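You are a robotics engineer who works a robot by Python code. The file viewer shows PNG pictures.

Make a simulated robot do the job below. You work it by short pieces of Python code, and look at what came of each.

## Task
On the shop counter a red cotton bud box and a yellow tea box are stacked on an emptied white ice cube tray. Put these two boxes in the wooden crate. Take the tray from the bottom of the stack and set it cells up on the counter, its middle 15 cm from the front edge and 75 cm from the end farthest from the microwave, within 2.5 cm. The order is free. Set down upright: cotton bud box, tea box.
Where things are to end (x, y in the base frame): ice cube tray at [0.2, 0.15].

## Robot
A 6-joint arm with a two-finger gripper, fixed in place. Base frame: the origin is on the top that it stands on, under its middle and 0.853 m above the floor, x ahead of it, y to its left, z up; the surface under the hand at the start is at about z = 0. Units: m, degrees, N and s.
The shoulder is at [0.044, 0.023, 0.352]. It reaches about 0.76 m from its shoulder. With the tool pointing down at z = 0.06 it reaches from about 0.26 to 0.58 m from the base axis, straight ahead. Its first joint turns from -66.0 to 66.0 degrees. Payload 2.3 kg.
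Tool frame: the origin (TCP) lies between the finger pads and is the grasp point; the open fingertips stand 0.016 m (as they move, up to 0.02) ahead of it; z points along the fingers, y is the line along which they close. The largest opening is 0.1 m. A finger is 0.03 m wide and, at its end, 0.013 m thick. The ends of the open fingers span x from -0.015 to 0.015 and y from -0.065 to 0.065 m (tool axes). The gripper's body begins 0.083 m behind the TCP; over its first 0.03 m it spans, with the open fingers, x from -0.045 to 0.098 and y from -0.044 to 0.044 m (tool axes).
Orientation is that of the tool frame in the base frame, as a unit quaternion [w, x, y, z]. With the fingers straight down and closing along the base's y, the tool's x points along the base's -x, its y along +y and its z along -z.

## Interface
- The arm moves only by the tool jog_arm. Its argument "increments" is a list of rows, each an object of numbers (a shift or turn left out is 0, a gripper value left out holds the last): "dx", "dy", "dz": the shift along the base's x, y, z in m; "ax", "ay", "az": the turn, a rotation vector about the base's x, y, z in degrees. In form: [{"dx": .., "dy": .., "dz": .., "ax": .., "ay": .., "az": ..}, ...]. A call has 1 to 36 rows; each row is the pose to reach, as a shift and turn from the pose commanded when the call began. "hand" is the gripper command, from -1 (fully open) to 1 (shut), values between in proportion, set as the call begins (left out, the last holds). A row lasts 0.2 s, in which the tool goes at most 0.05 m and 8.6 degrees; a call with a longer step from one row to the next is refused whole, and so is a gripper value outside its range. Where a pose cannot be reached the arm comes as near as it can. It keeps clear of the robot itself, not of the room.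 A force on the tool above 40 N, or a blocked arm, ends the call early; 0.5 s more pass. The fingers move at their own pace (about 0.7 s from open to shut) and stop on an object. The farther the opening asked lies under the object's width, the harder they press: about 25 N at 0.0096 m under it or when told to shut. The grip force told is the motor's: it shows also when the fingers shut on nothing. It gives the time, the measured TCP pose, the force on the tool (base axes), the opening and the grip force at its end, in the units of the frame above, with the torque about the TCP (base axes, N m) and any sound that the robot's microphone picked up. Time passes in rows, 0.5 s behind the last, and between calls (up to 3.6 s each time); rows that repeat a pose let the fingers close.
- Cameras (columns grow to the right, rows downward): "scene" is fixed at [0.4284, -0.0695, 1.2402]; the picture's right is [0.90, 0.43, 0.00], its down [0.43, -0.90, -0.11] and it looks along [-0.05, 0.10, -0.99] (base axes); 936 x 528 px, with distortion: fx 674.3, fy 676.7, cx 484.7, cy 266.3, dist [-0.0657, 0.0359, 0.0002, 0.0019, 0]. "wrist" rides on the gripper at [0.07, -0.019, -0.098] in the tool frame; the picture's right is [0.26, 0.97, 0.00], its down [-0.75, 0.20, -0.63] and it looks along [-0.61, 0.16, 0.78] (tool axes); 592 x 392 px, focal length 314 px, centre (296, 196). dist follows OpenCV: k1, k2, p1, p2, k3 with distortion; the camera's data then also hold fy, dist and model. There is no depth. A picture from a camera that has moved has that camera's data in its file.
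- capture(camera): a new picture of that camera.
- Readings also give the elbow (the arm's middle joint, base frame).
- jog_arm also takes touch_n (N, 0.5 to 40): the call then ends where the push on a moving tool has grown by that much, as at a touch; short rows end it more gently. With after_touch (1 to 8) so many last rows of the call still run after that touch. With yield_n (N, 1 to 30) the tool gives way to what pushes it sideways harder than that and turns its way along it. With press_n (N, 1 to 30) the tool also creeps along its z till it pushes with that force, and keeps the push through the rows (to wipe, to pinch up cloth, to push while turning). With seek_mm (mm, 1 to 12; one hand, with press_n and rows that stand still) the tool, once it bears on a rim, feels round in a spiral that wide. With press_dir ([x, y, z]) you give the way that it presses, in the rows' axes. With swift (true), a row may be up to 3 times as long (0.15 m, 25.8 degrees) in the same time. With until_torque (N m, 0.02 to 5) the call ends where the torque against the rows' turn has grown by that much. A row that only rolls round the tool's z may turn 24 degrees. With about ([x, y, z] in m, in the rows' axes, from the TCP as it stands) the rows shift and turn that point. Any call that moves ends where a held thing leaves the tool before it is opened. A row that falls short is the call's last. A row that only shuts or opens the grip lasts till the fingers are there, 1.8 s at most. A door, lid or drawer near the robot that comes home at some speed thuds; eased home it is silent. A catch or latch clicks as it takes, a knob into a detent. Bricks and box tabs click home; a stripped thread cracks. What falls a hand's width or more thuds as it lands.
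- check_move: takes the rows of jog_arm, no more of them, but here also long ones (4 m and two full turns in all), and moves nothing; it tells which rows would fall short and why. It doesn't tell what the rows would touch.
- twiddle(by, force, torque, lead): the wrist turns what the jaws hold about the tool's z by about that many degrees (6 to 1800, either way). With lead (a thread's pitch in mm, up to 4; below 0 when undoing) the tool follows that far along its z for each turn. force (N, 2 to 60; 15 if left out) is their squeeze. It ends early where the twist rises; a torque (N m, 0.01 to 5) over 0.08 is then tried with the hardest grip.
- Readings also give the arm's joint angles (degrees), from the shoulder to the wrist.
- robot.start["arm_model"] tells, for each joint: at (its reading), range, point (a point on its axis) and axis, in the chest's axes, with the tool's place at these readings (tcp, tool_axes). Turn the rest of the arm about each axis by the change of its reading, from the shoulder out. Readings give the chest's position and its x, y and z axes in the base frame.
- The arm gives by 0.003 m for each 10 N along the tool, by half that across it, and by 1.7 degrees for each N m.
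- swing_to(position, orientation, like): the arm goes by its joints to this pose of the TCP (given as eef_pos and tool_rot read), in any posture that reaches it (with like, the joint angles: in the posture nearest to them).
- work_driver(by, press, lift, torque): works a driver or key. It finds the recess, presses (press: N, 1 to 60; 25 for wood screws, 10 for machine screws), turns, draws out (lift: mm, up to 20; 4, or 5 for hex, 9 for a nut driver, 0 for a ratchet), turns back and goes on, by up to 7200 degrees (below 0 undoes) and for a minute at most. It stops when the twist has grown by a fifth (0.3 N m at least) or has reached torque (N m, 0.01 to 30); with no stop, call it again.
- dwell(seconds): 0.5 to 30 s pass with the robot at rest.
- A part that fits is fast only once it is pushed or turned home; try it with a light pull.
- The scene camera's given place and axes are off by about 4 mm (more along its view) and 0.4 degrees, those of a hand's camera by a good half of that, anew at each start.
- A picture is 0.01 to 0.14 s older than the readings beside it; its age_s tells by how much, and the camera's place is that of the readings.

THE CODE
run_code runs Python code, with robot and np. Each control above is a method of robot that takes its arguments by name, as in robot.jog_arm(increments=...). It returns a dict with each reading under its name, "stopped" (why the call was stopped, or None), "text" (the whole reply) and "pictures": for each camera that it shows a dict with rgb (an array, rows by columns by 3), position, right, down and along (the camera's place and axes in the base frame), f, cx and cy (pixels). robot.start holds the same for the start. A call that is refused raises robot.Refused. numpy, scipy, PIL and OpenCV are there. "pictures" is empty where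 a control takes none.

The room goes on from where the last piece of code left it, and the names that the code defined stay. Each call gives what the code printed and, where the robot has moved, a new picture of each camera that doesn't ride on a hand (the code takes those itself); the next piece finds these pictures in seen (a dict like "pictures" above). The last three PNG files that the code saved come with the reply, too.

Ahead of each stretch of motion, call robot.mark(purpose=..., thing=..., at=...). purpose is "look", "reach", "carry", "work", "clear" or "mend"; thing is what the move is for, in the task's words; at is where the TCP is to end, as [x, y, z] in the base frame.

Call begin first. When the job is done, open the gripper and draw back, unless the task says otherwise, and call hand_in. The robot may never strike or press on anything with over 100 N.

Request:
begin()

```text
The code runs in /workdir/runs/start0.
clock: 0.0
eef_pos: [0.2956, 0.1554, 0.3122]
tool_rot: [0.0, 0.0, 1.0, 0.0]
contact_force: [-0.2, -0.5, 0.0]
ft_torque: [-0.01, -0.01, -0.02]
opening: 0.0999
finger_force: 0.1
joint angles: [-27.8, 8.3, 0.0, 116.1, 0.0, 55.6, 27.8]
elbow: [0.1054, 0.0525, 0.6413]
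chest position: [0.0008, -0.0001, 0.3523]
chest axes: [[1.0, -0.0002, 0.0], [0.0002, 1.0, 0.0], [0.0, 0.0, 1.0]]
at 0 s; pictures: scene
```

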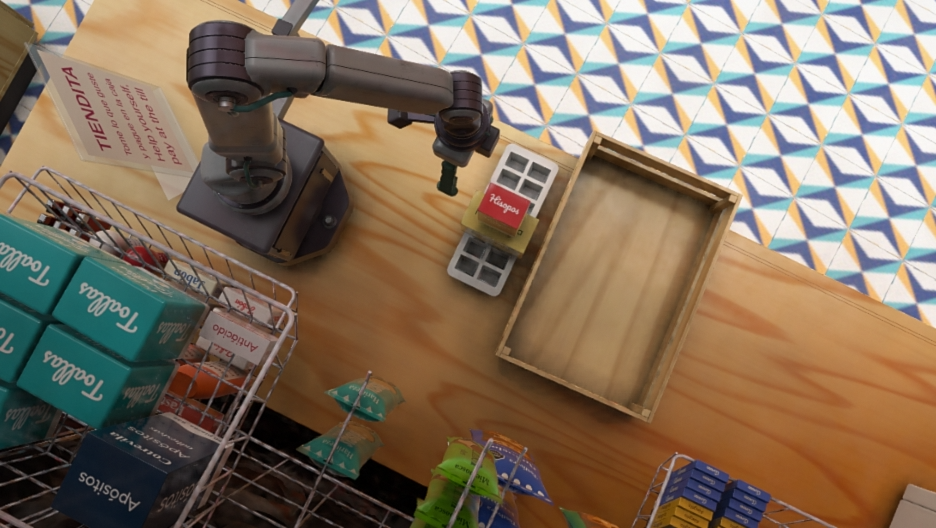

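```python
from PIL import Image
import cv2, pprint
print(robot.start.keys())
pprint.pprint(robot.start['arm_model'])
s=robot.capture(camera='scene'); S0=s['pictures']['scene']
print({k:v for k,v in S0.items() if k!='rgb'})
w=robot.capture(camera='wrist'); W0=w['pictures']['wrist']
print({k:v for k,v in W0.items() if k!='rgb'})
def crop(P,box,sc,name):
    im=Image.fromarray(P['rgb']).crop(box); im=im.resize((im.width*sc,im.height*sc),Image.LANCZOS); im.save(name)
crop(S0,(420,120,600,320),6,'a.png')
crop(W0,(0,0,592,392),2,'b.png')
crop(S0,(0,0,936,528),2,'c.png')
```

```text
dict_keys(['stopped', 'text', 'clock', 'eef_pos', 'tool_rot', 'contact_force', 'ft_torque', 'opening', 'finger_force', 'joint angles', 'elbow', 'chest position', 'chest axes', 'pictures', 'arm_model'])
{'at': [-27.78, 8.28, 0.0, 116.06, 0.02, 55.64, 27.8],
 'axis': [[0.0, 0.0, -1.0],
          [-0.4661, 0.8847, 0.0],
          [0.0, 0.0, 0.0],
          [-0.4661, 0.8847, 0.0],
          [0.7305, 0.3849, -0.5641],
          [-0.466, 0.8848, 0.0002],
          [0.0002, 0.0004, -1.0]],
 'point': [[0.0, 0.0, -0.112],
           [0.0442, 0.0233, 0.0],
           [0.0556, 0.0293, 0.0882],
           [0.1049, 0.0553, 0.2902],
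           [0.1747, 0.092, 0.2678],
           [0.2954, 0.1556, 0.1746],
           [0.2954, 0.1557, 0.1116]],
 'range': [[-64.0, 64.0],
           [-84.0, 118.0],
           [0.0, 0.0],
           [2.0, 147.0],
           [-164.0, 164.0],
           [-115.0, 115.0],
           [-172.0, 172.0]],
 'slides': [False, False, False, False, False, False, False],
 'tcp': [0.2955, 0.1557, -0.0384],
 'tool_axes': [[-1.0, 0.0005, -0.0002],
               [0.0005, 1.0, 0.0004],
               [0.0002, 0.0004, -1.0]]}
{'position': array([ 0.4284, -0.0695,  1.2402]), 'right': array([0.9009, 0.434 , 0.    ]), 'down': array([ 0.4314, -0.8956, -0.1084]), 'along': array([-0.047 ,  0.0976, -0.9941]), 'f': 674.3, 'cx': 484.7, 'cy': 266.3, 'fy': 676.7, 'dist': array([-0.0657,  0.0359,  0.0002,  0.0019,  0.    ]), 'model': 'radial', 'age_s': 0.113}
{'position': array([0.2244, 0.137 , 0.4117]), 'right': array([-2.573e-01,  9.663e-01,  2.000e-04]), 'down': array([0.7509, 0.1998, 0.6295]), 'along': array([ 0.6082,  0.1621, -0.777 ]), 'f': 313.7, 'cx': 296.0, 'cy': 196.0, 'age_s': 0.028}
at 0 s; pictures: a.png, b.png, c.png
```

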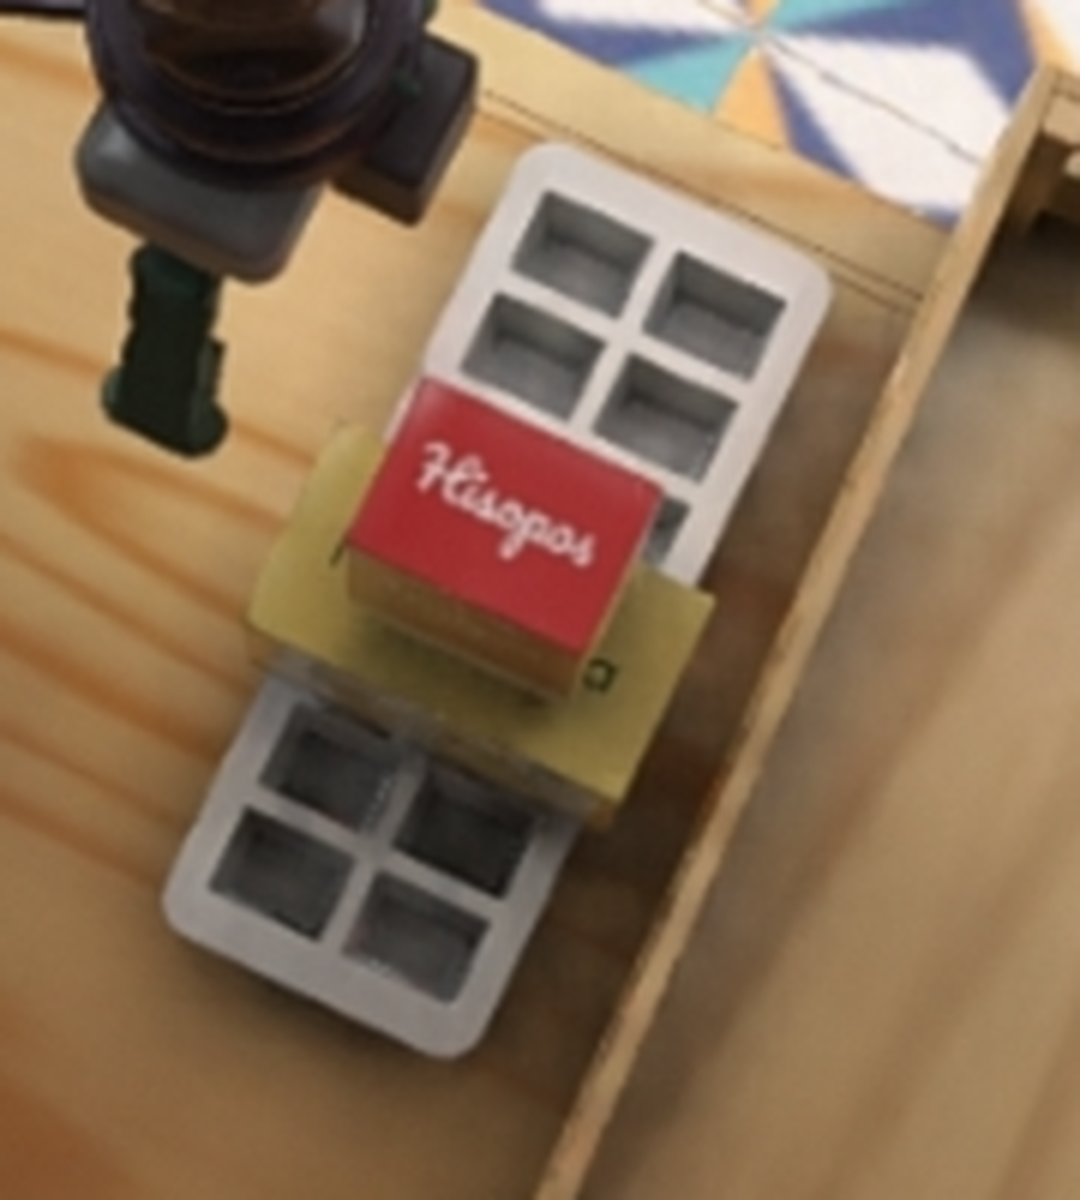

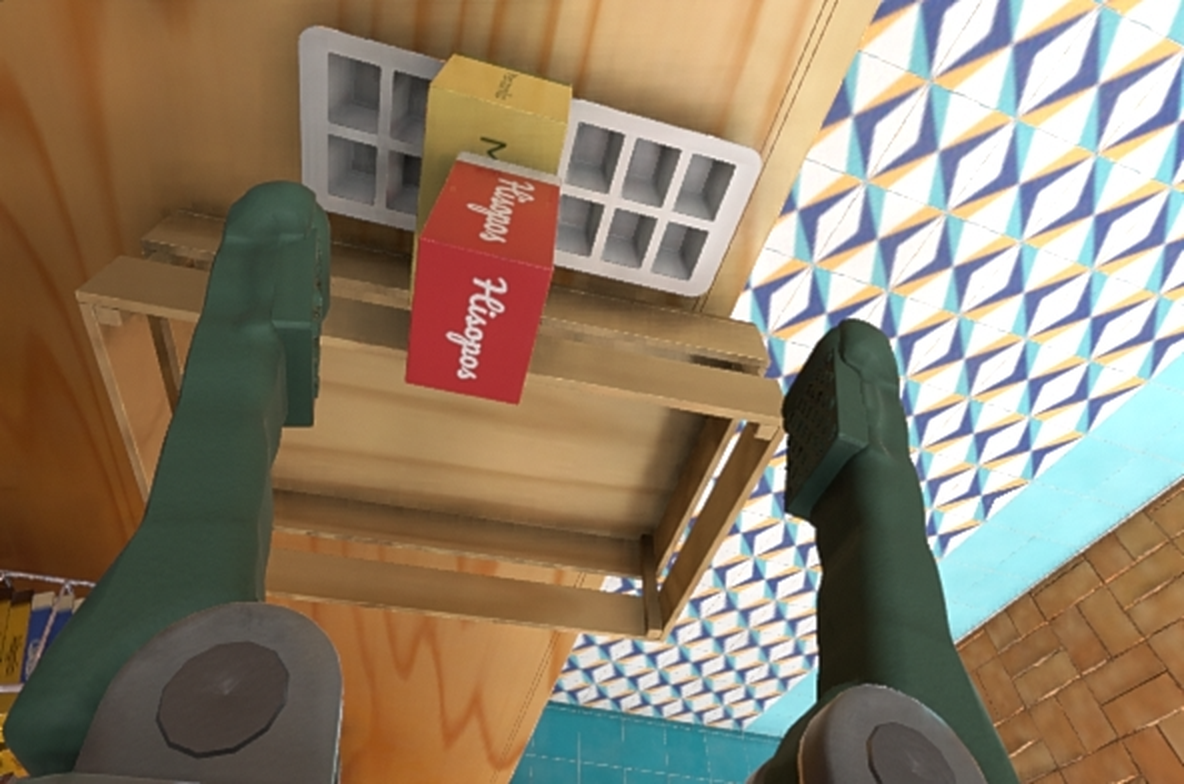

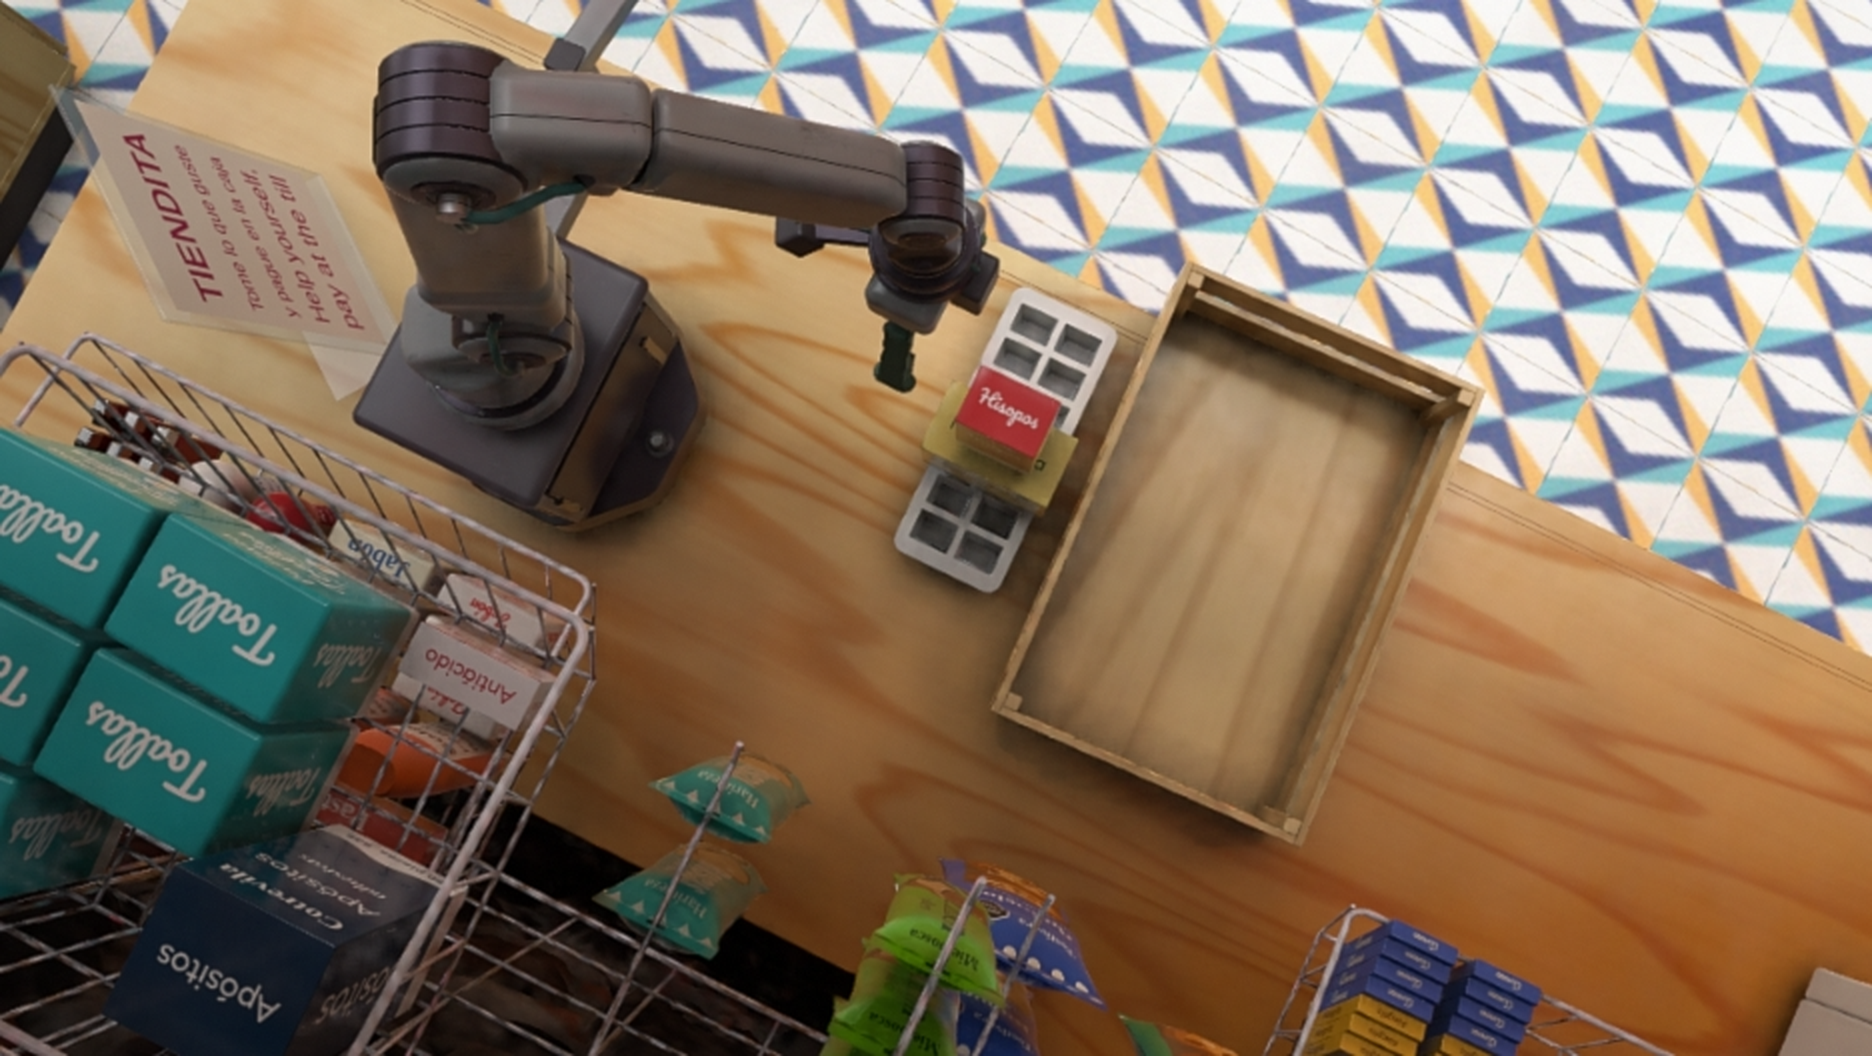

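```python
def KD(P):
    K=np.array([[P['f'],0,P['cx']],[0,P.get('fy',P['f']),P['cy']],[0,0,1.]])
    D=np.array(P.get('dist',np.zeros(5)),float)
    R=np.stack([P['right'],P['down'],P['along']],1)
    return K,D,R
def ray(P,uv):
    K,D,R=KD(P)
    n=cv2.undistortPoints(np.array([[uv]],float),K,D)[0,0]
    d=R@np.array([n[0],n[1],1.]); return np.array(P['position']),d/np.linalg.norm(d)
def onz(P,uv,z):
    o,d=ray(P,uv); return o+d*(z-o[2])/d[2]
def proj(P,X):
    K,D,R=KD(P); X=np.atleast_2d(np.array(X,float))
    c=(X-np.array(P['position']))@R
    return cv2.projectPoints(c,np.zeros(3),np.zeros(3),K,D)[0][:,0]
def tri(*obs):
    A=np.zeros((3,3));b=np.zeros(3);rs=[]
    for P,uv in obs:
        o,d=ray(P,uv);M=np.eye(3)-np.outer(d,d);A+=M;b+=M@o;rs.append((o,M))
    X=np.linalg.solve(A,b); return X,[round(float(np.linalg.norm(M@(X-o))),4) for o,M in rs]
np.set_printoptions(precision=4,suppress=True)
sa=lambda x,y:(420+x/6-.5,120+y/6-.5)
h2=lambda x,y:(x/2-.5,y/2-.5)
pairs={'red -x+y':(sa(424,376),h2(553,268)),'red +x+y':(sa(662,487),h2(519,404)),'red +x-y':(sa(584,657),h2(406,383)),'red -x-y':(sa(347,540),h2(421,238)),
'yel -x+y':(sa(340,425),h2(568,121)),'yel -x-y':(sa(246,618),h2(430,86)),
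'cell -x+y':(sa(549,190),h2(736,167)),'cell +x+y':(sa(787,299),h2(690,281)),'cell -x-y':(sa(208,884),h2(328,51)),'cell +x-y':(sa(454,1004),h2(329,194)),
'crate -x-y':(h2(993,711),h2(77,294)),'crate -x+y':(h2(1190,263),h2(785,424)),'crate +x+y':(h2(1483,391),h2(660,640))}
for k,(a,b) in pairs.items(): print(k,*tri((S0,a),(W0,b)))
crop(W0,(140,0,400,220),5,'a.png')
crop(S0,(480,110,760,440),4,'b.png')
```

```text
red -x+y [0.3301 0.1519 0.2118] [0.0015, 0.0015]
red +x+y [0.3981 0.1526 0.2083] [0.0019, 0.0019]
red +x-y [0.3989 0.1046 0.2082] [0.0011, 0.0011]
red -x-y [0.3307 0.1052 0.2116] [0.001, 0.001]
yel -x+y [0.306  0.1486 0.1214] [0.0015, 0.0015]
yel -x-y [0.3065 0.0882 0.1239] [0.0009, 0.0009]
cell -x+y [0.3247 0.2525 0.0507] [0.0037, 0.0037]
cell +x+y [0.4034 0.2545 0.0457] [0.0038, 0.0038]
cell -x-y [0.3236 0.0228 0.0508] [0.0002, 0.0002]
cell +x-y [0.4041 0.0223 0.0458] [0.0008, 0.0008]
crate -x-y [ 0.4561 -0.0832  0.1216] [0.0005, 0.0005]
crate -x+y [0.4458 0.3262 0.1197] [0.0056, 0.0056]
crate +x+y [0.7178 0.336  0.1147] [0.0053, 0.0053]
at 0 s; pictures: a.png, b.png
```

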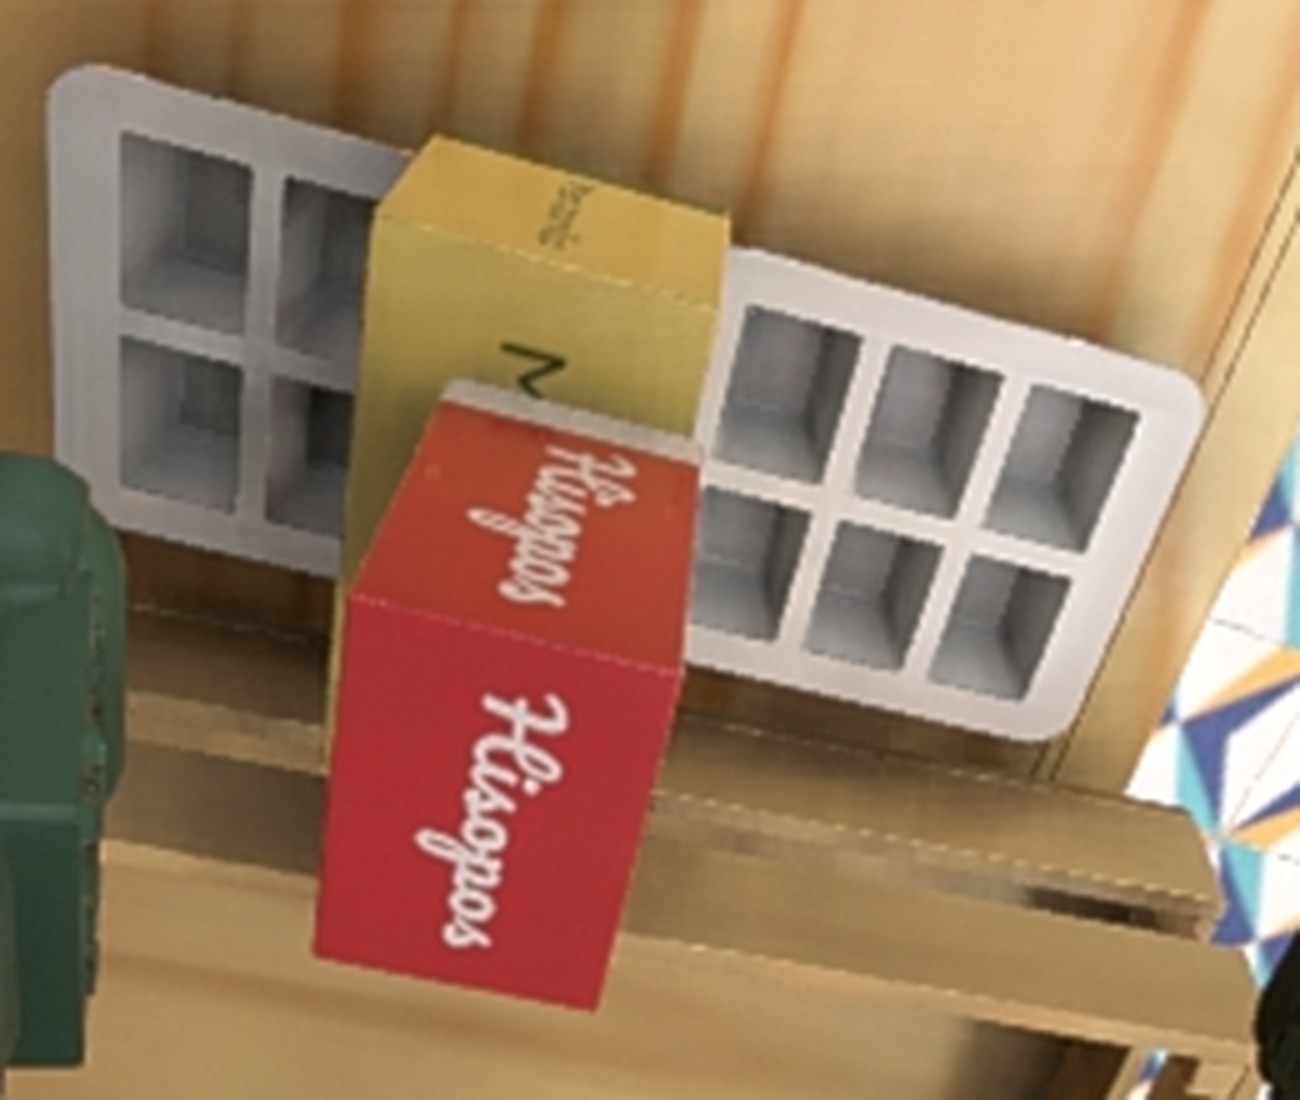

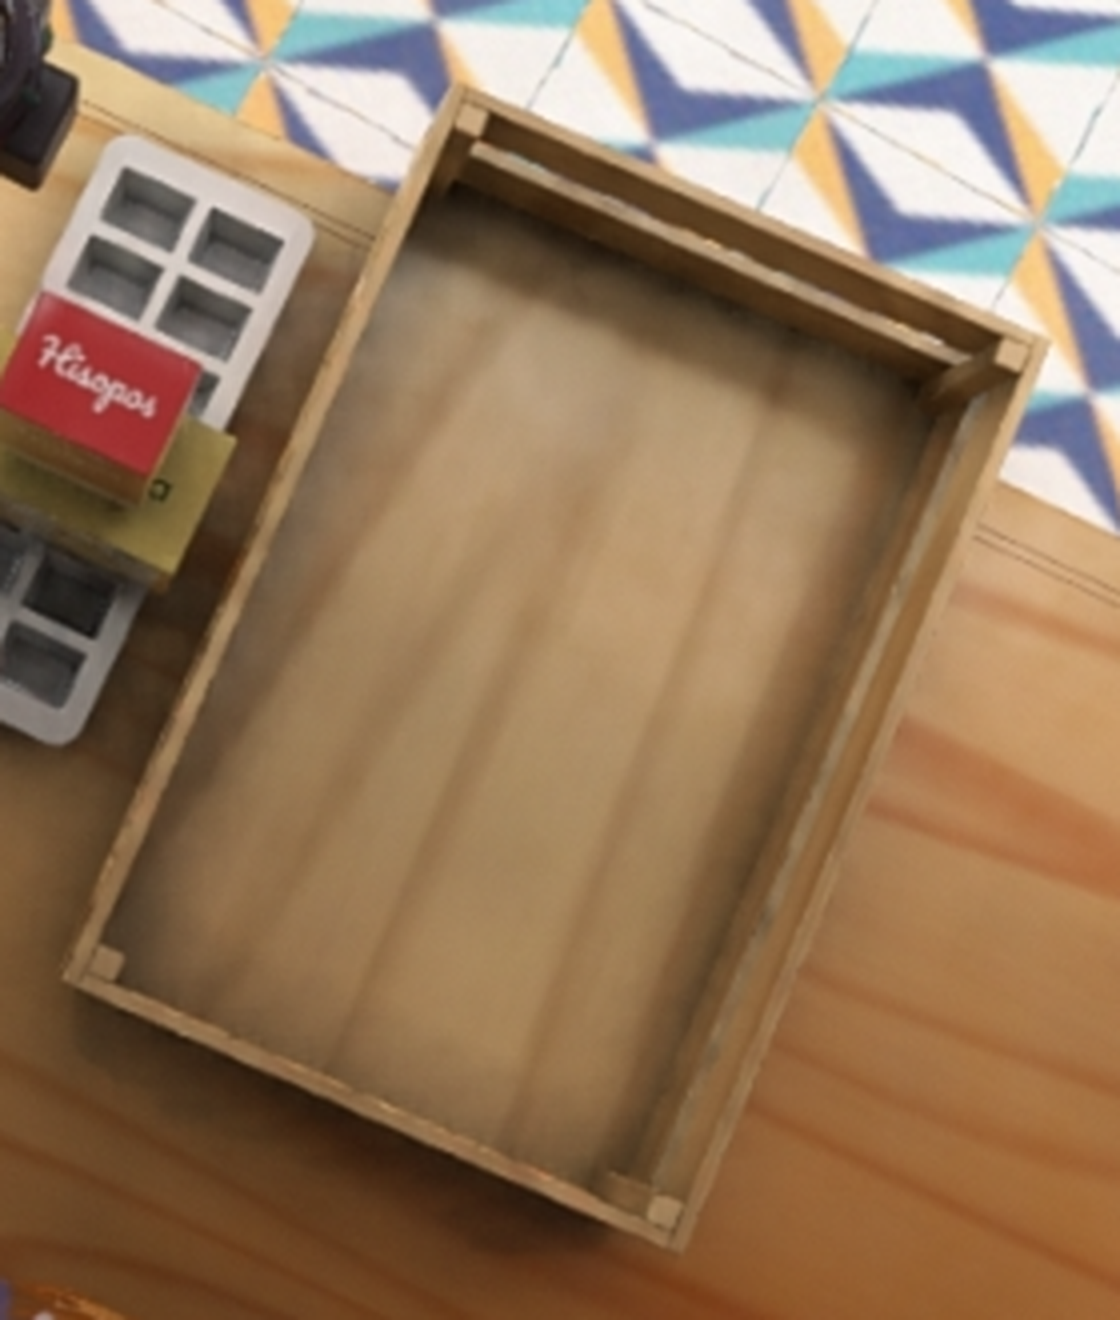

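```python
wa=lambda x,y:(140+x/5-.5,y/5-.5)
sb=lambda x,y:(480+x/4-.5,110+y/4-.5)
for n,p in dict(e1=(1050,262),e2=(1463,461),e3=(1868,652),e4=(480,0),end1=(186,0),end2=(0,332)).items(): print(n,onz(S0,h2(*p),0))
for n,p in dict(e1=(880,5),e2=(735,305),e3=(545,705)).items(): print('w',n,onz(W0,h2(*p),0))
for n,p in dict(b1=(708,405),b2=(672,495),b3=(580,532),b4=(683,340),b5=(648,280)).items(): print(n,onz(S0,h2(*p),0),onz(S0,h2(*p),0.02),onz(S0,h2(*p),0.1))
for z in (0.035,0.045):
  for n,p in dict(a=(120,129),b=(120,490),c=(1141,408),d=(1027,703),e=(1028,385),f=(980,528),g=(1087,554),h=(970,553)).items(): print(z,n,onz(W0,wa(*p),z))
print('yel bottom', onz(W0,wa(437,135),0.045),onz(W0,wa(730,213),0.045),onz(W0,wa(437,135),0.035),onz(W0,wa(730,213),0.035))
print('yel top',[onz(S0,sa(*p),0.12) for p in [(340,425),(714,597),(621,806),(246,618)]])
print('crate',[onz(S0,sb(*p),0.12) for p in [(63,978),(459,82),(1050,340),(682,1252)]])
def ortho(P,z,x0,x1,y0,y1,res,name,grid=0.05):
    xs=np.arange(x0,x1,res);ys=np.arange(y1,y0,-res)
    X,Y=np.meshgrid(xs,ys);uv=proj(P,np.stack([X.ravel(),Y.ravel(),np.full(X.size,z)],1)).reshape(*X.shape,2).astype(np.float32)
    im=cv2.remap(P['rgb'],uv[...,0],uv[...,1],cv2.INTER_CUBIC)
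    if grid:
      ov=im.copy()
      for g in np.arange(np.ceil(x0/grid)*grid,x1,grid):
        c=int(round((g-x0)/res));cv2.line(ov,(c,0),(c,im.shape[0]),(0,255,255),1);cv2.putText(ov,f'{g:.2f}',(c+2,12),0,0.4,(0,0,255),1)
      for g in np.arange(np.ceil(y0/grid)*grid,y1,grid):
        r=int(round((y1-g)/res));cv2.line(ov,(0,r),(im.shape[1],r),(0,255,255),1);cv2.putText(ov,f'{g:.2f}',(2,r-2),0,0.4,(0,0,255),1)
      im=(0.4*im+0.6*ov).astype(np.uint8)
    if name: Image.fromarray(im).save(name)
    return im
ortho(S0,0.0,-0.25,0.85,-0.35,0.45,0.001,'a.png')
a=ortho(S0,0.045,0.28,0.46,-0.02,0.30,0.0003,None,0.02);b=ortho(W0,0.045,0.28,0.46,-0.02,0.30,0.0003,None,0.02)
Image.fromarray(np.hstack([a,b])).save('b.png')
```

```text
e1 [0.3256 0.3176 0.    ]
e2 [0.7557 0.3139 0.    ]
e3 [1.1731 0.3162 0.    ]
e4 [-0.2949  0.317   0.    ]
end1 [-0.5653  0.1925  0.    ]
end2 [-0.5634 -0.1798  0.    ]
w e1 [0.2336 0.3067 0.    ]
w e2 [0.436  0.3049 0.    ]
w e3 [1.1129 0.3034 0.    ]
b1 [0.0953 0.0543 0.    ] [0.1007 0.0523 0.02  ] [0.1222 0.0443 0.1   ]
b2 [ 0.1035 -0.036   0.    ] [ 0.1088 -0.0365  0.02  ] [ 0.1297 -0.0387  0.1   ]
b3 [ 0.0414 -0.1042  0.    ] [ 0.0477 -0.1037  0.02  ] [ 0.0726 -0.1014  0.1   ]
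b4 [0.0455 0.0995 0.    ] [0.0517 0.0968 0.02  ] [0.0764 0.0859 0.1   ]
b5 [-0.0116  0.1369 -0.    ] [-0.0045  0.1336  0.02  ] [0.0239 0.1203 0.1   ]
0.035 a [0.3281 0.0176 0.035 ]
0.035 b [0.4103 0.0177 0.035 ]
0.035 c [0.327  0.2528 0.035 ]
0.035 d [0.4084 0.2544 0.035 ]
0.035 e [0.3288 0.2249 0.035 ]
0.035 f [0.3651 0.2257 0.035 ]
0.035 g [0.3646 0.2541 0.035 ]
0.035 h [0.3719 0.2254 0.035 ]
0.045 a [0.3254 0.0208 0.045 ]
0.045 b [0.4054 0.0208 0.045 ]
0.045 c [0.3243 0.2497 0.045 ]
0.045 d [0.4035 0.2513 0.045 ]
0.045 e [0.3261 0.2226 0.045 ]
0.045 f [0.3613 0.2233 0.045 ]
0.045 g [0.3609 0.251  0.045 ]
0.045 h [0.368  0.2231 0.045 ]
yel bottom [0.3095 0.0849 0.045 ] [0.3083 0.1477 0.045 ] [0.3118 0.0835 0.035 ] [0.3106 0.148  0.035 ]
yel top [array([0.3064, 0.1504, 0.12  ]), array([0.4224, 0.1518, 0.12  ]), array([0.4241, 0.0872, 0.12  ]), array([0.3066, 0.0894, 0.12  ])]
crate [array([ 0.454 , -0.0826,  0.12  ]), array([0.4429, 0.3331, 0.12  ]), array([0.717 , 0.3413, 0.12  ]), array([ 0.7308, -0.0733,  0.12  ])]
at 0 s; pictures: a.png, b.png
```

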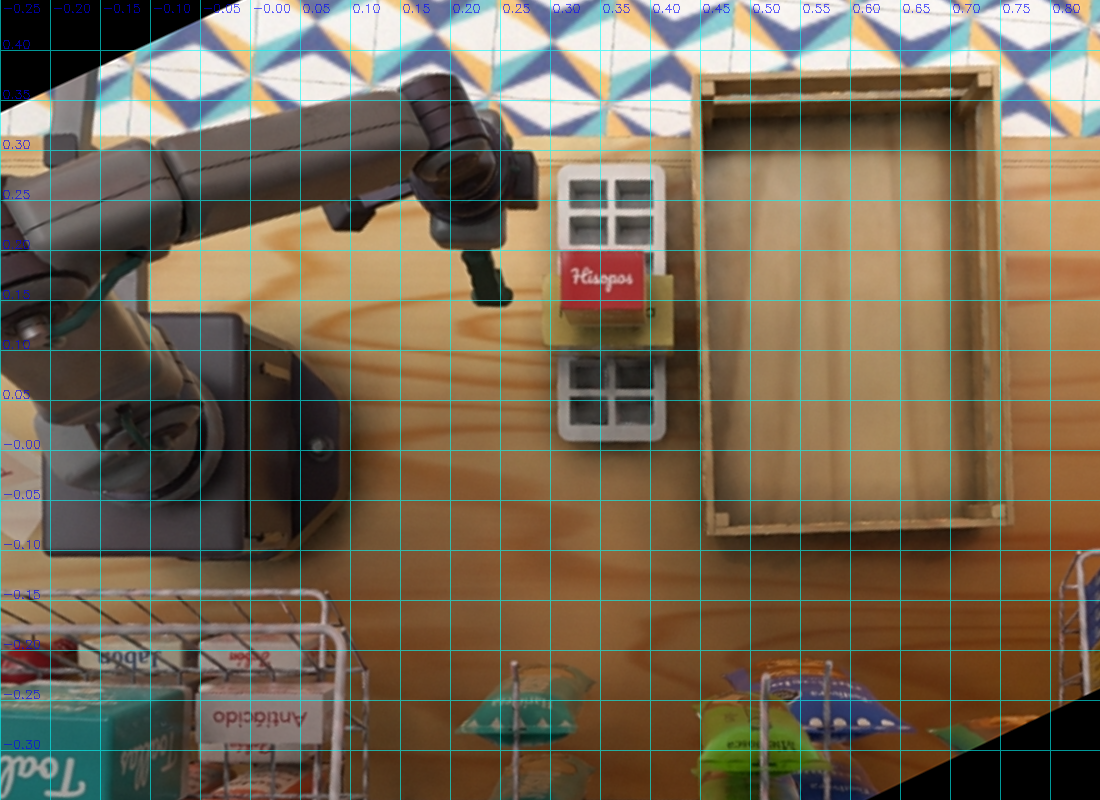

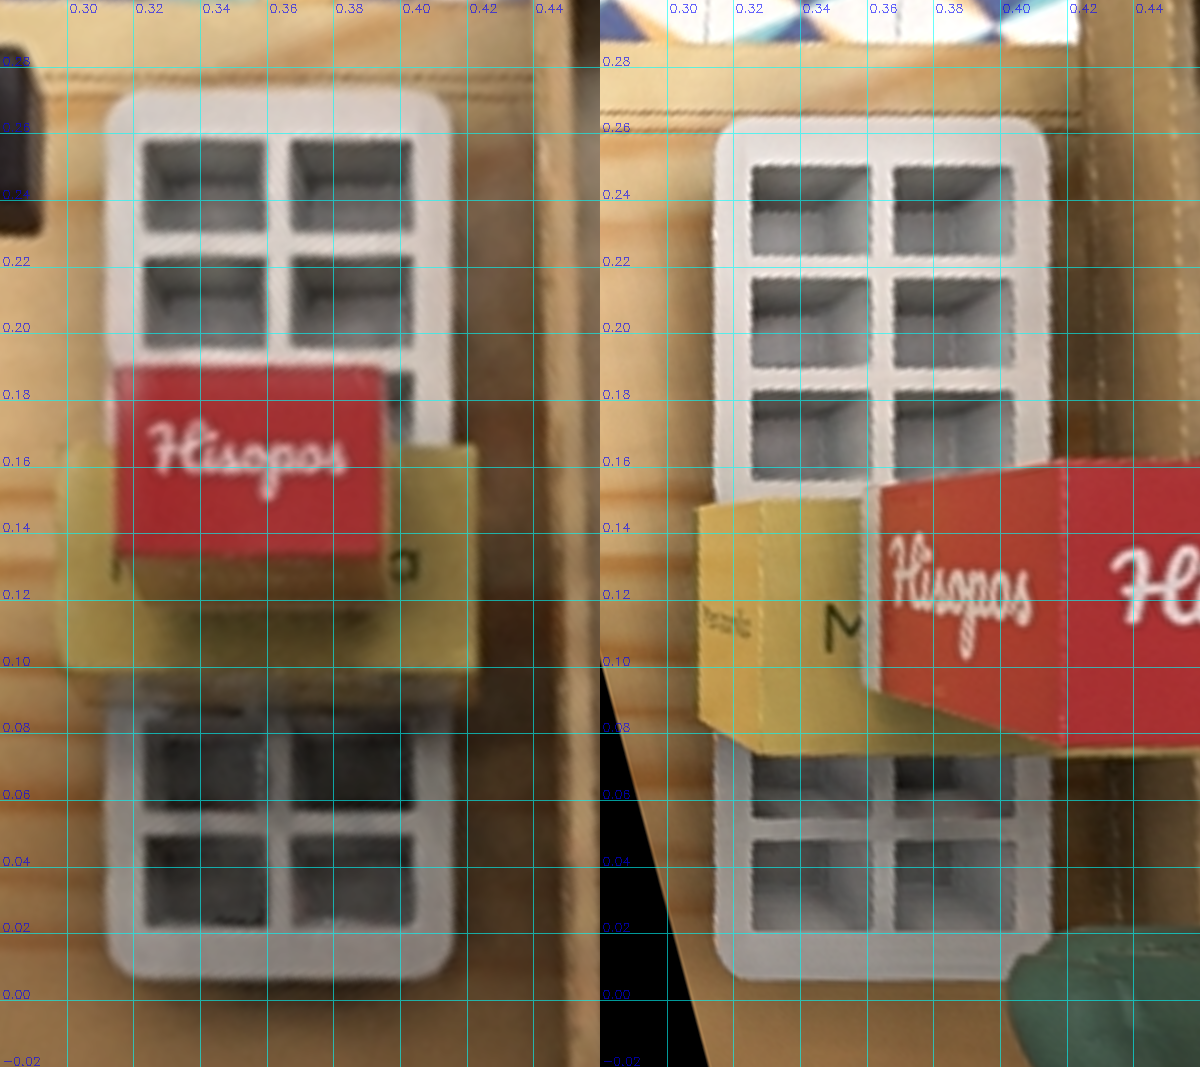

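```python
from scipy.interpolate import CubicSpline
from scipy.spatial.transform import Rotation as Rot
cur=np.array(robot.start['eef_pos'],float)
def chk(pts):
    rows=[dict(dx=float(p[0]-cur[0]),dy=float(p[1]-cur[1]),dz=float(p[2]-cur[2])) for p in pts]
    print(robot.check_move(increments=rows)['text'])
chk([(0.364,0.127,0.25),(0.364,0.127,0.18),(0.364,0.127,0.22),(0.525,0.17,0.22),(0.525,0.17,0.07),(0.365,0.118,0.2),(0.365,0.118,0.09),(0.365,0.118,0.2),(0.545,0.04,0.2),(0.545,0.04,0.055),(0.386,0.137,0.2),(0.386,0.137,0.03),(0.386,0.137,0.06),(0.2215,0.15,0.06),(0.2215,0.15,0.03)])
def blend(pts,r=0.04):
    pts=[np.array(p,float) for p in pts];out=[pts[0]]
    for i in range(1,len(pts)-1):
        a,b,c=pts[i-1:i+2];la,lc=np.linalg.norm(a-b),np.linalg.norm(c-b)
        ra=min(r,la*(1 if i==1 else .5));rc=min(r,lc*(1 if i==len(pts)-2 else .5))
        p,q=b+(a-b)/la*ra,b+(c-b)/lc*rc
        out+=[(1-t)**2*p+2*t*(1-t)*b+t*t*q for t in np.linspace(0,1,20)]
    out.append(pts[-1]);return np.array(out)
def plan(pts,step=0.035,r=0.04,nmin=2):
    C=blend([cur]+list(pts),r);s=np.r_[0,np.cumsum(np.linalg.norm(np.diff(C,axis=0),axis=1))]
    n=nmin
    while True:
        v=np.array([min(1,(i+.7)/2.2,(n-i-.5)/2.5) for i in range(n)]);v=v/v.sum()*s[-1]
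        if v.max()<=step:break
        n+=1
    u=np.cumsum(v);return np.stack([np.interp(u,s,C[:,k]) for k in range(3)],1),u/s[-1]
def show(R):
    print({k:R[k] for k in ('stopped','clock','eef_pos','tool_rot','contact_force','ft_torque','opening','finger_force')})
    for l in R['text'].splitlines():
        if 'sound' in l.lower(): print(l)
def go(pts,step=0.035,r=0.04,az=0,nmin=2,**kw):
    global cur,last
    P,u=plan(pts,step,r,nmin)
    rows=[dict(dx=float(p[0]-cur[0]),dy=float(p[1]-cur[1]),dz=float(p[2]-cur[2]),az=float(az*t)) for p,t in zip(P,u)]
    R=robot.jog_arm(increments=rows,**kw);last=R
    cur=np.array(R['eef_pos'],float) if R['stopped'] else P[-1].copy()
    show(R);return R
def grip(h,n=1):
    global last
    last=robot.jog_arm(increments=[dict(dx=0)]*n,hand=h);show(last);return last
def wrist(name='a.png',sc=2):
    P=robot.capture(camera='wrist')['pictures']['wrist'];crop(P,(0,0,592,392),sc,name);return P
robot.mark(purpose='reach',thing='red cotton bud box',at=[0.364,0.127,0.18])
R=go([(0.364,0.127,0.285),(0.364,0.127,0.245)])
print(R['text'],R['pictures'].keys())
W1=wrist(sc=3)
```

```text
every row is in reach
{'stopped': None, 'clock': 1.6, 'eef_pos': [0.3633, 0.1276, 0.2474], 'tool_rot': [0.0, 0.0, 1.0, 0.0], 'contact_force': [-0.3, 1.2, -0.1], 'ft_torque': [-0.03, 0.0, 0.03], 'opening': 0.0999, 'finger_force': 0.0}
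clock: 1.6
eef_pos: [0.3633, 0.1276, 0.2474]
tool_rot: [0.0, 0.0, 1.0, 0.0]
contact_force: [-0.3, 1.2, -0.1]
ft_torque: [-0.03, 0.0, 0.03]
opening: 0.0999
finger_force: 0.0
joint angles: [-19.3, 24.0, 0.0, 110.8, 0.0, 45.2, 19.3]
elbow: [0.1828, 0.0613, 0.6111]
joints allow a turn about the tool's z of: [150.0, -190.0]
chest position: [0.0008, -0.0001, 0.3523]
chest axes: [[1.0, 0.0, 0.0], [0.0, 1.0, 0.0], [0.0, 0.0, 1.0]] dict_keys([])
at 2 s; pictures: scene, a.png
```

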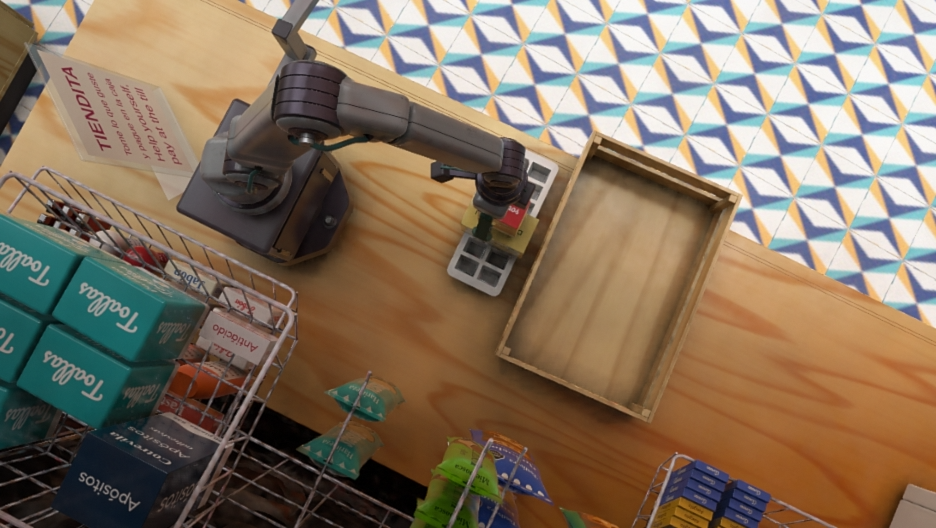

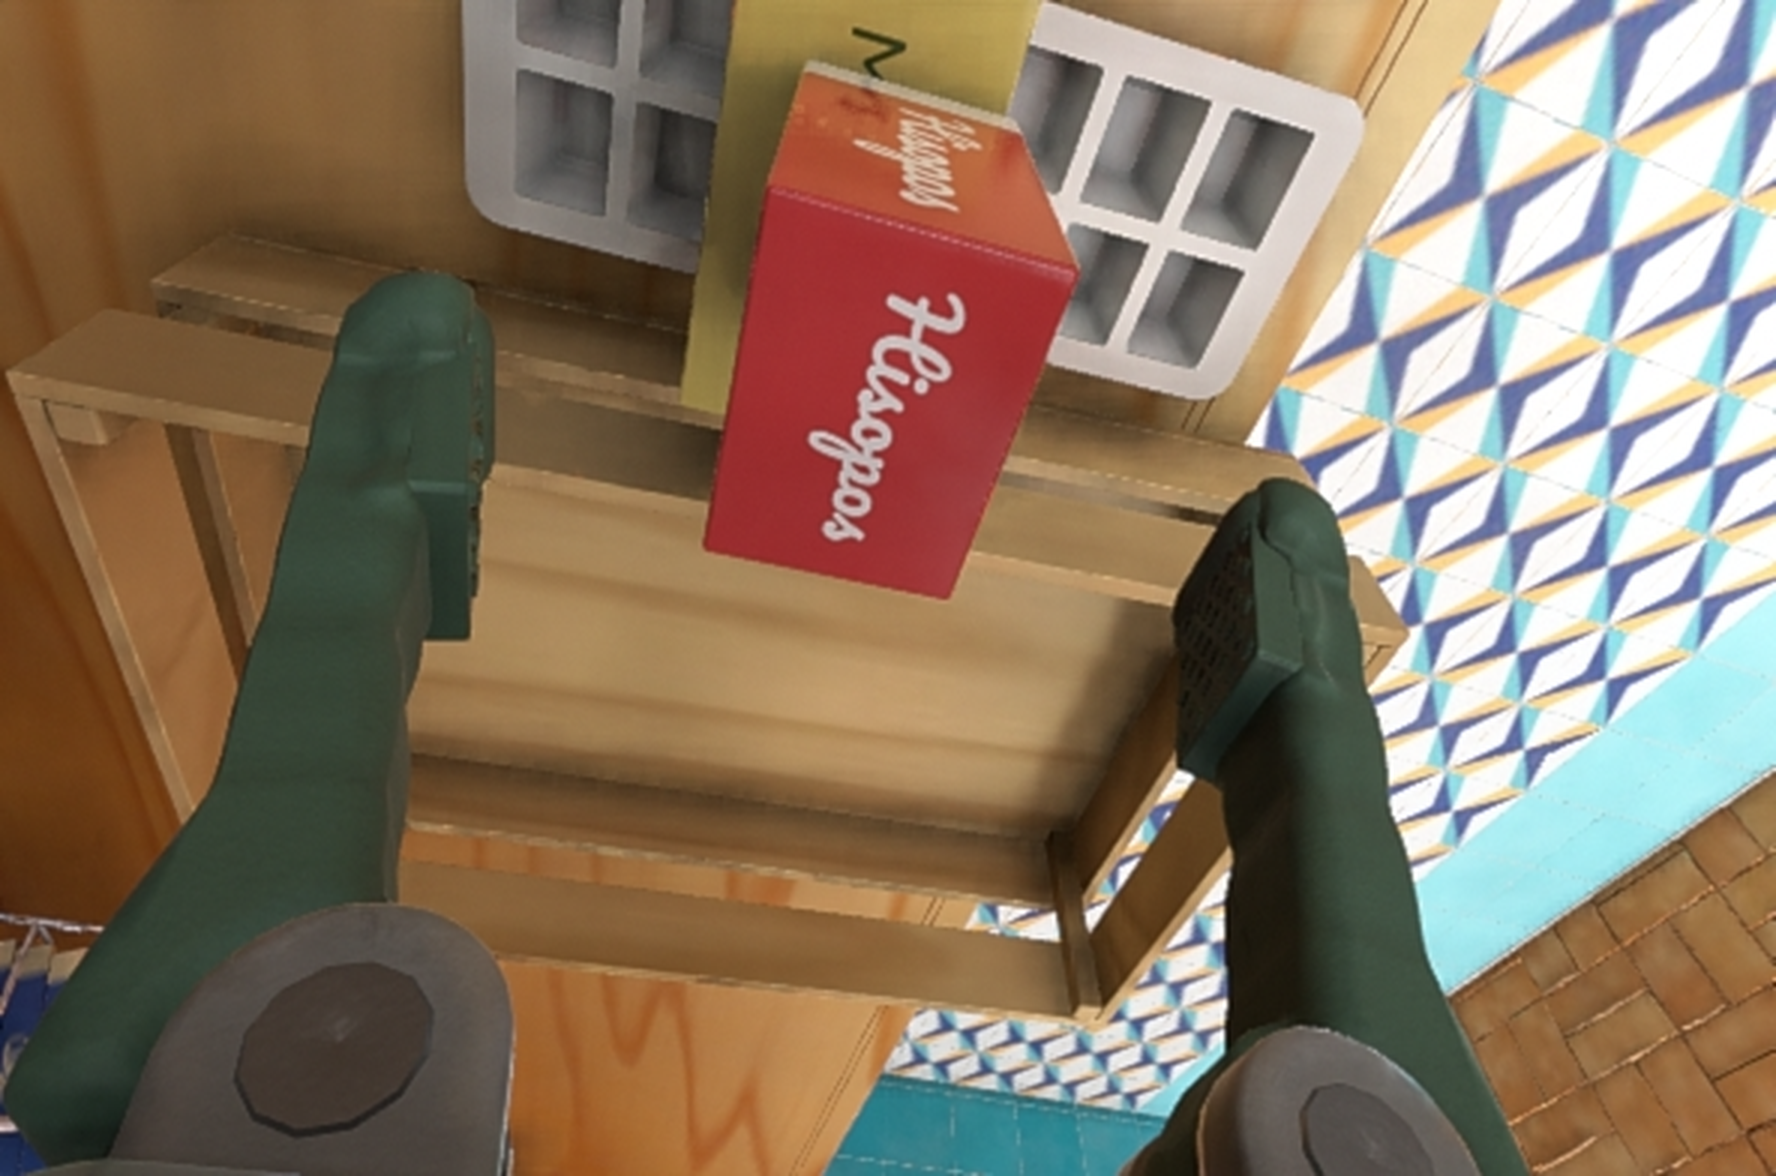

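```python
h3=lambda x,y:(x/3-.5,y/3-.5)
print(W1['position'],W1['age_s'])
c=robot.capture(camera='wrist');print(c['text']);W1b=c['pictures']['wrist'];print(W1b['position'],W1b['age_s'])
print(cv2.phaseCorrelate(W1['rgb'][60:200,240:360,1].astype(np.float32),W1b['rgb'][60:200,240:360,1].astype(np.float32)))
pp={'red -x+y':(wa(682,671),h3(1079,270)),'red +x+y':(wa(596,1011),h3(949,601)),'red +x-y':(wa(313,956),h3(703,549)),'red -x-y':(wa(351,595),h3(767,183)),
'redbot -x-y':(wa(453,378),h3(807,60)),'redbot -x+y':(wa(698,440),h3(1017,118)),
'cell -x+y':(wa(1141,408),h3(1316,131)),'cell +x+y':(wa(1027,703),h3(1197,369)),'cell +x-y':(wa(120,490),h3(516,196)),'cell':(wa(1087,554),h3(1258,251)),
'crate -x-y':(h2(77,294),h3(6,374)),'crate -x+y':(h2(785,424),h3(1410,634)),'crate +x+y':(h2(660,640),h3(1104,1026)),'crate bot':(h2(178,210),h3(228,234)),'crate floor':(h2(641,536),h3(1047,837))}
for k,(a,b) in pp.items(): print(k,*tri((W0,a),(W1,b)))
```

```text
[0.2949 0.1083 0.3453] 0.03
taken
[0.2949 0.1083 0.3453] 0.03
((0.0069213411585238305, -0.010346317107774894), 0.9986246329214837)
red -x+y [0.3408 0.1523 0.1922] [0.0008, 0.0008]
red +x+y [0.4105 0.1517 0.1953] [0.0013, 0.0013]
red +x-y [0.4153 0.1005 0.1894] [0.001, 0.001]
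red -x-y [0.3418 0.1008 0.1901] [0.0002, 0.0002]
redbot -x-y [0.3414 0.1003 0.0921] [0.0002, 0.0002]
redbot -x+y [0.3384 0.1506 0.1008] [0.0011, 0.0011]
cell -x+y [0.3319 0.2582 0.0202] [0.0011, 0.0011]
cell +x+y [0.4174 0.2602 0.0183] [0.0008, 0.0008]
cell +x-y [0.4221 0.0102 0.0112] [0.0001, 0.0001]
cell [0.3712 0.2597 0.0194] [0.001, 0.001]
crate -x-y [ 0.4653 -0.091   0.112 ] [0.001, 0.001]
crate -x+y [0.4438 0.3181 0.1231] [0.0002, 0.0002]
crate +x+y [0.7005 0.3233 0.1252] [0.0009, 0.0009]
crate bot [ 0.4772 -0.1053 -0.0219] [0.0007, 0.0007]
crate floor [ 0.7233  0.3208 -0.0012] [0.0024, 0.0024]
at 2 s; pictures: none, as the robot has not moved
```

```python
from scipy.optimize import least_squares
def adj(P,dp,dr,extra=np.zeros(3)):
    Q=dict(P);M=Rot.from_rotvec(dr).as_matrix()
    Q['position']=np.array(P['position'])+dp+extra
    for k in('right','down','along'):Q[k]=M@np.array(P[k])
    return Q
cams={'S':S0,'W0':W0,'W1':W1}
obs={}
for k,(a,b) in pairs.items(): obs.setdefault(k,{}).update(S=a,W0=b)
for k,(a,b) in pp.items(): obs.setdefault(k,{}).update(W0=a,W1=b)
obs['yel +x-y']=dict(S=sa(621,806),W1=h3(680,403))
obs['yel -x-y']['W0']=wa(375,211);obs['yel -x+y']['W0']=wa(720,305)
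groups=[['red -x+y','red +x+y','red +x-y','red -x-y'],['yel -x+y','yel -x-y','yel +x-y','redbot -x-y','redbot -x+y'],['cell -x+y','cell +x+y','cell -x-y','cell +x-y','cell'],['crate -x-y','crate -x+y','crate +x+y']]
edge=[('S',h2(1050,262)),('S',h2(1463,461)),('S',h2(1868,652)),('S',h2(480,0)),('W0',h2(880,5)),('W0',wa(1125,793)),('W0',h2(545,705)),('W1',h3(1500,3)),('W1',h3(1247,442))]
def BA():
    names=list(obs);wn=[c for c in cams if c!='S']
    X0=np.array([tri(*[(cams[c],uv) for c,uv in obs[k].items()])[0] for k in names])
    def un(p):
        C={'S':adj(S0,p[0:3],p[3:6])}
        for i,c in enumerate(wn):C[c]=adj(cams[c],p[6:9],p[9:12],p[12+3*i:15+3*i])
        return C,dict(zip(names,p[12+3*len(wn):].reshape(-1,3)))
    def f(p):
        C,X=un(p);r=[p[0:3]/[.004,.004,.008],p[3:6]/.006,p[6:9]/.002,p[9:12]/.004,p[12:12+3*len(wn)]/.0008]
        for k in names:
            for c,uv in obs[k].items(): r.append((proj(C[c],X[k])[0]-uv)/0.7)
        for g in groups:
            z=np.array([X[k][2] for k in g]);r.append((z-z.mean())/.0005)
        r.append((X['red -x-y']-X['redbot -x-y'])[:2]/.0007);r.append((X['red -x+y']-X['redbot -x+y'])[:2]/.0007)
        r.append([X['crate bot'][2]/.003]);r.append((X['crate bot']-X['crate -x-y'])[:2]/.001)
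        e=np.array([onz(C[c],uv,0)[1] for c,uv in edge]);r.append((e-e.mean())/.002);r.append([(e.mean()-.3)/.004])
        return np.concatenate(r)
    o=least_squares(f,np.r_[np.zeros(12+3*len(wn)),X0.ravel()],loss='soft_l1',x_scale=0.003)
    print('cost',o.cost,o.x[:12+3*len(wn)]);return un(o.x)+(o.x,)
C,X,pv=BA()
for k in X:print(k,X[k])
print([onz(C[c],uv,0)[1].round(4) for c,uv in edge],onz(C['S'],h2(186,0),0))
```

```text
cost 22.36848109223814 [ 0.0036  0.001  -0.0001 -0.007  -0.0036  0.0005 -0.0007 -0.0013 -0.0004
  0.0033 -0.0024  0.0004  0.0007 -0.0004  0.0006 -0.0011  0.0002 -0.0007]
red -x+y [0.3373 0.15   0.1997]
red +x+y [0.4063 0.1501 0.1998]
red +x-y [0.4063 0.1008 0.1997]
red -x-y [0.3373 0.1009 0.1996]
yel -x+y [0.3117 0.1471 0.104 ]
yel -x-y [0.3119 0.0835 0.1041]
cell -x+y [0.3299 0.2536 0.0315]
cell +x+y [0.4115 0.2546 0.0316]
cell -x-y [0.3298 0.0163 0.0316]
cell +x-y [0.4128 0.0165 0.0316]
crate -x-y [ 0.4638 -0.0903  0.1128]
crate -x+y [0.4508 0.3266 0.1129]
crate +x+y [0.7243 0.3348 0.1129]
redbot -x-y [0.3377 0.1007 0.1041]
redbot -x+y [0.3371 0.15   0.1041]
cell [0.3676 0.2548 0.0315]
crate bot [ 0.4637 -0.0909  0.0026]
crate floor [ 0.7245  0.3214 -0.0007]
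yel +x-y [0.4314 0.0832 0.104 ]
[np.float64(0.3089), np.float64(0.3059), np.float64(0.3088), np.float64(0.3073), np.float64(0.3066), np.float64(0.3057), np.float64(0.3045), np.float64(0.3044), np.float64(0.3047)] [-0.553   0.1832  0.    ]
at 2 s; pictures: none, as the robot has not moved
```

```python
robot.mark(purpose='reach',thing='red cotton bud box',at=[0.372,0.1255,0.175])
go([(0.372,0.1255,0.175)],step=0.03)
grip(0.22)
W2=wrist(sc=2)
```

```text
{'stopped': None, 'clock': 2.9, 'eef_pos': [0.3717, 0.1252, 0.1765], 'tool_rot': [0.0, 0.0, 1.0, 0.0], 'contact_force': [1.1, -0.2, -0.3], 'ft_torque': [0.01, -0.01, 0.02], 'opening': 0.0999, 'finger_force': 0.1}
{'stopped': None, 'clock': 3.6, 'eef_pos': [0.3715, 0.1253, 0.1763], 'tool_rot': [0.0, 0.0, 1.0, 0.0], 'contact_force': [-0.1, -0.4, -0.7], 'ft_torque': [0.01, -0.01, -0.01], 'opening': 0.0488, 'finger_force': 21.2}
at 4 s; pictures: scene, a.png
```

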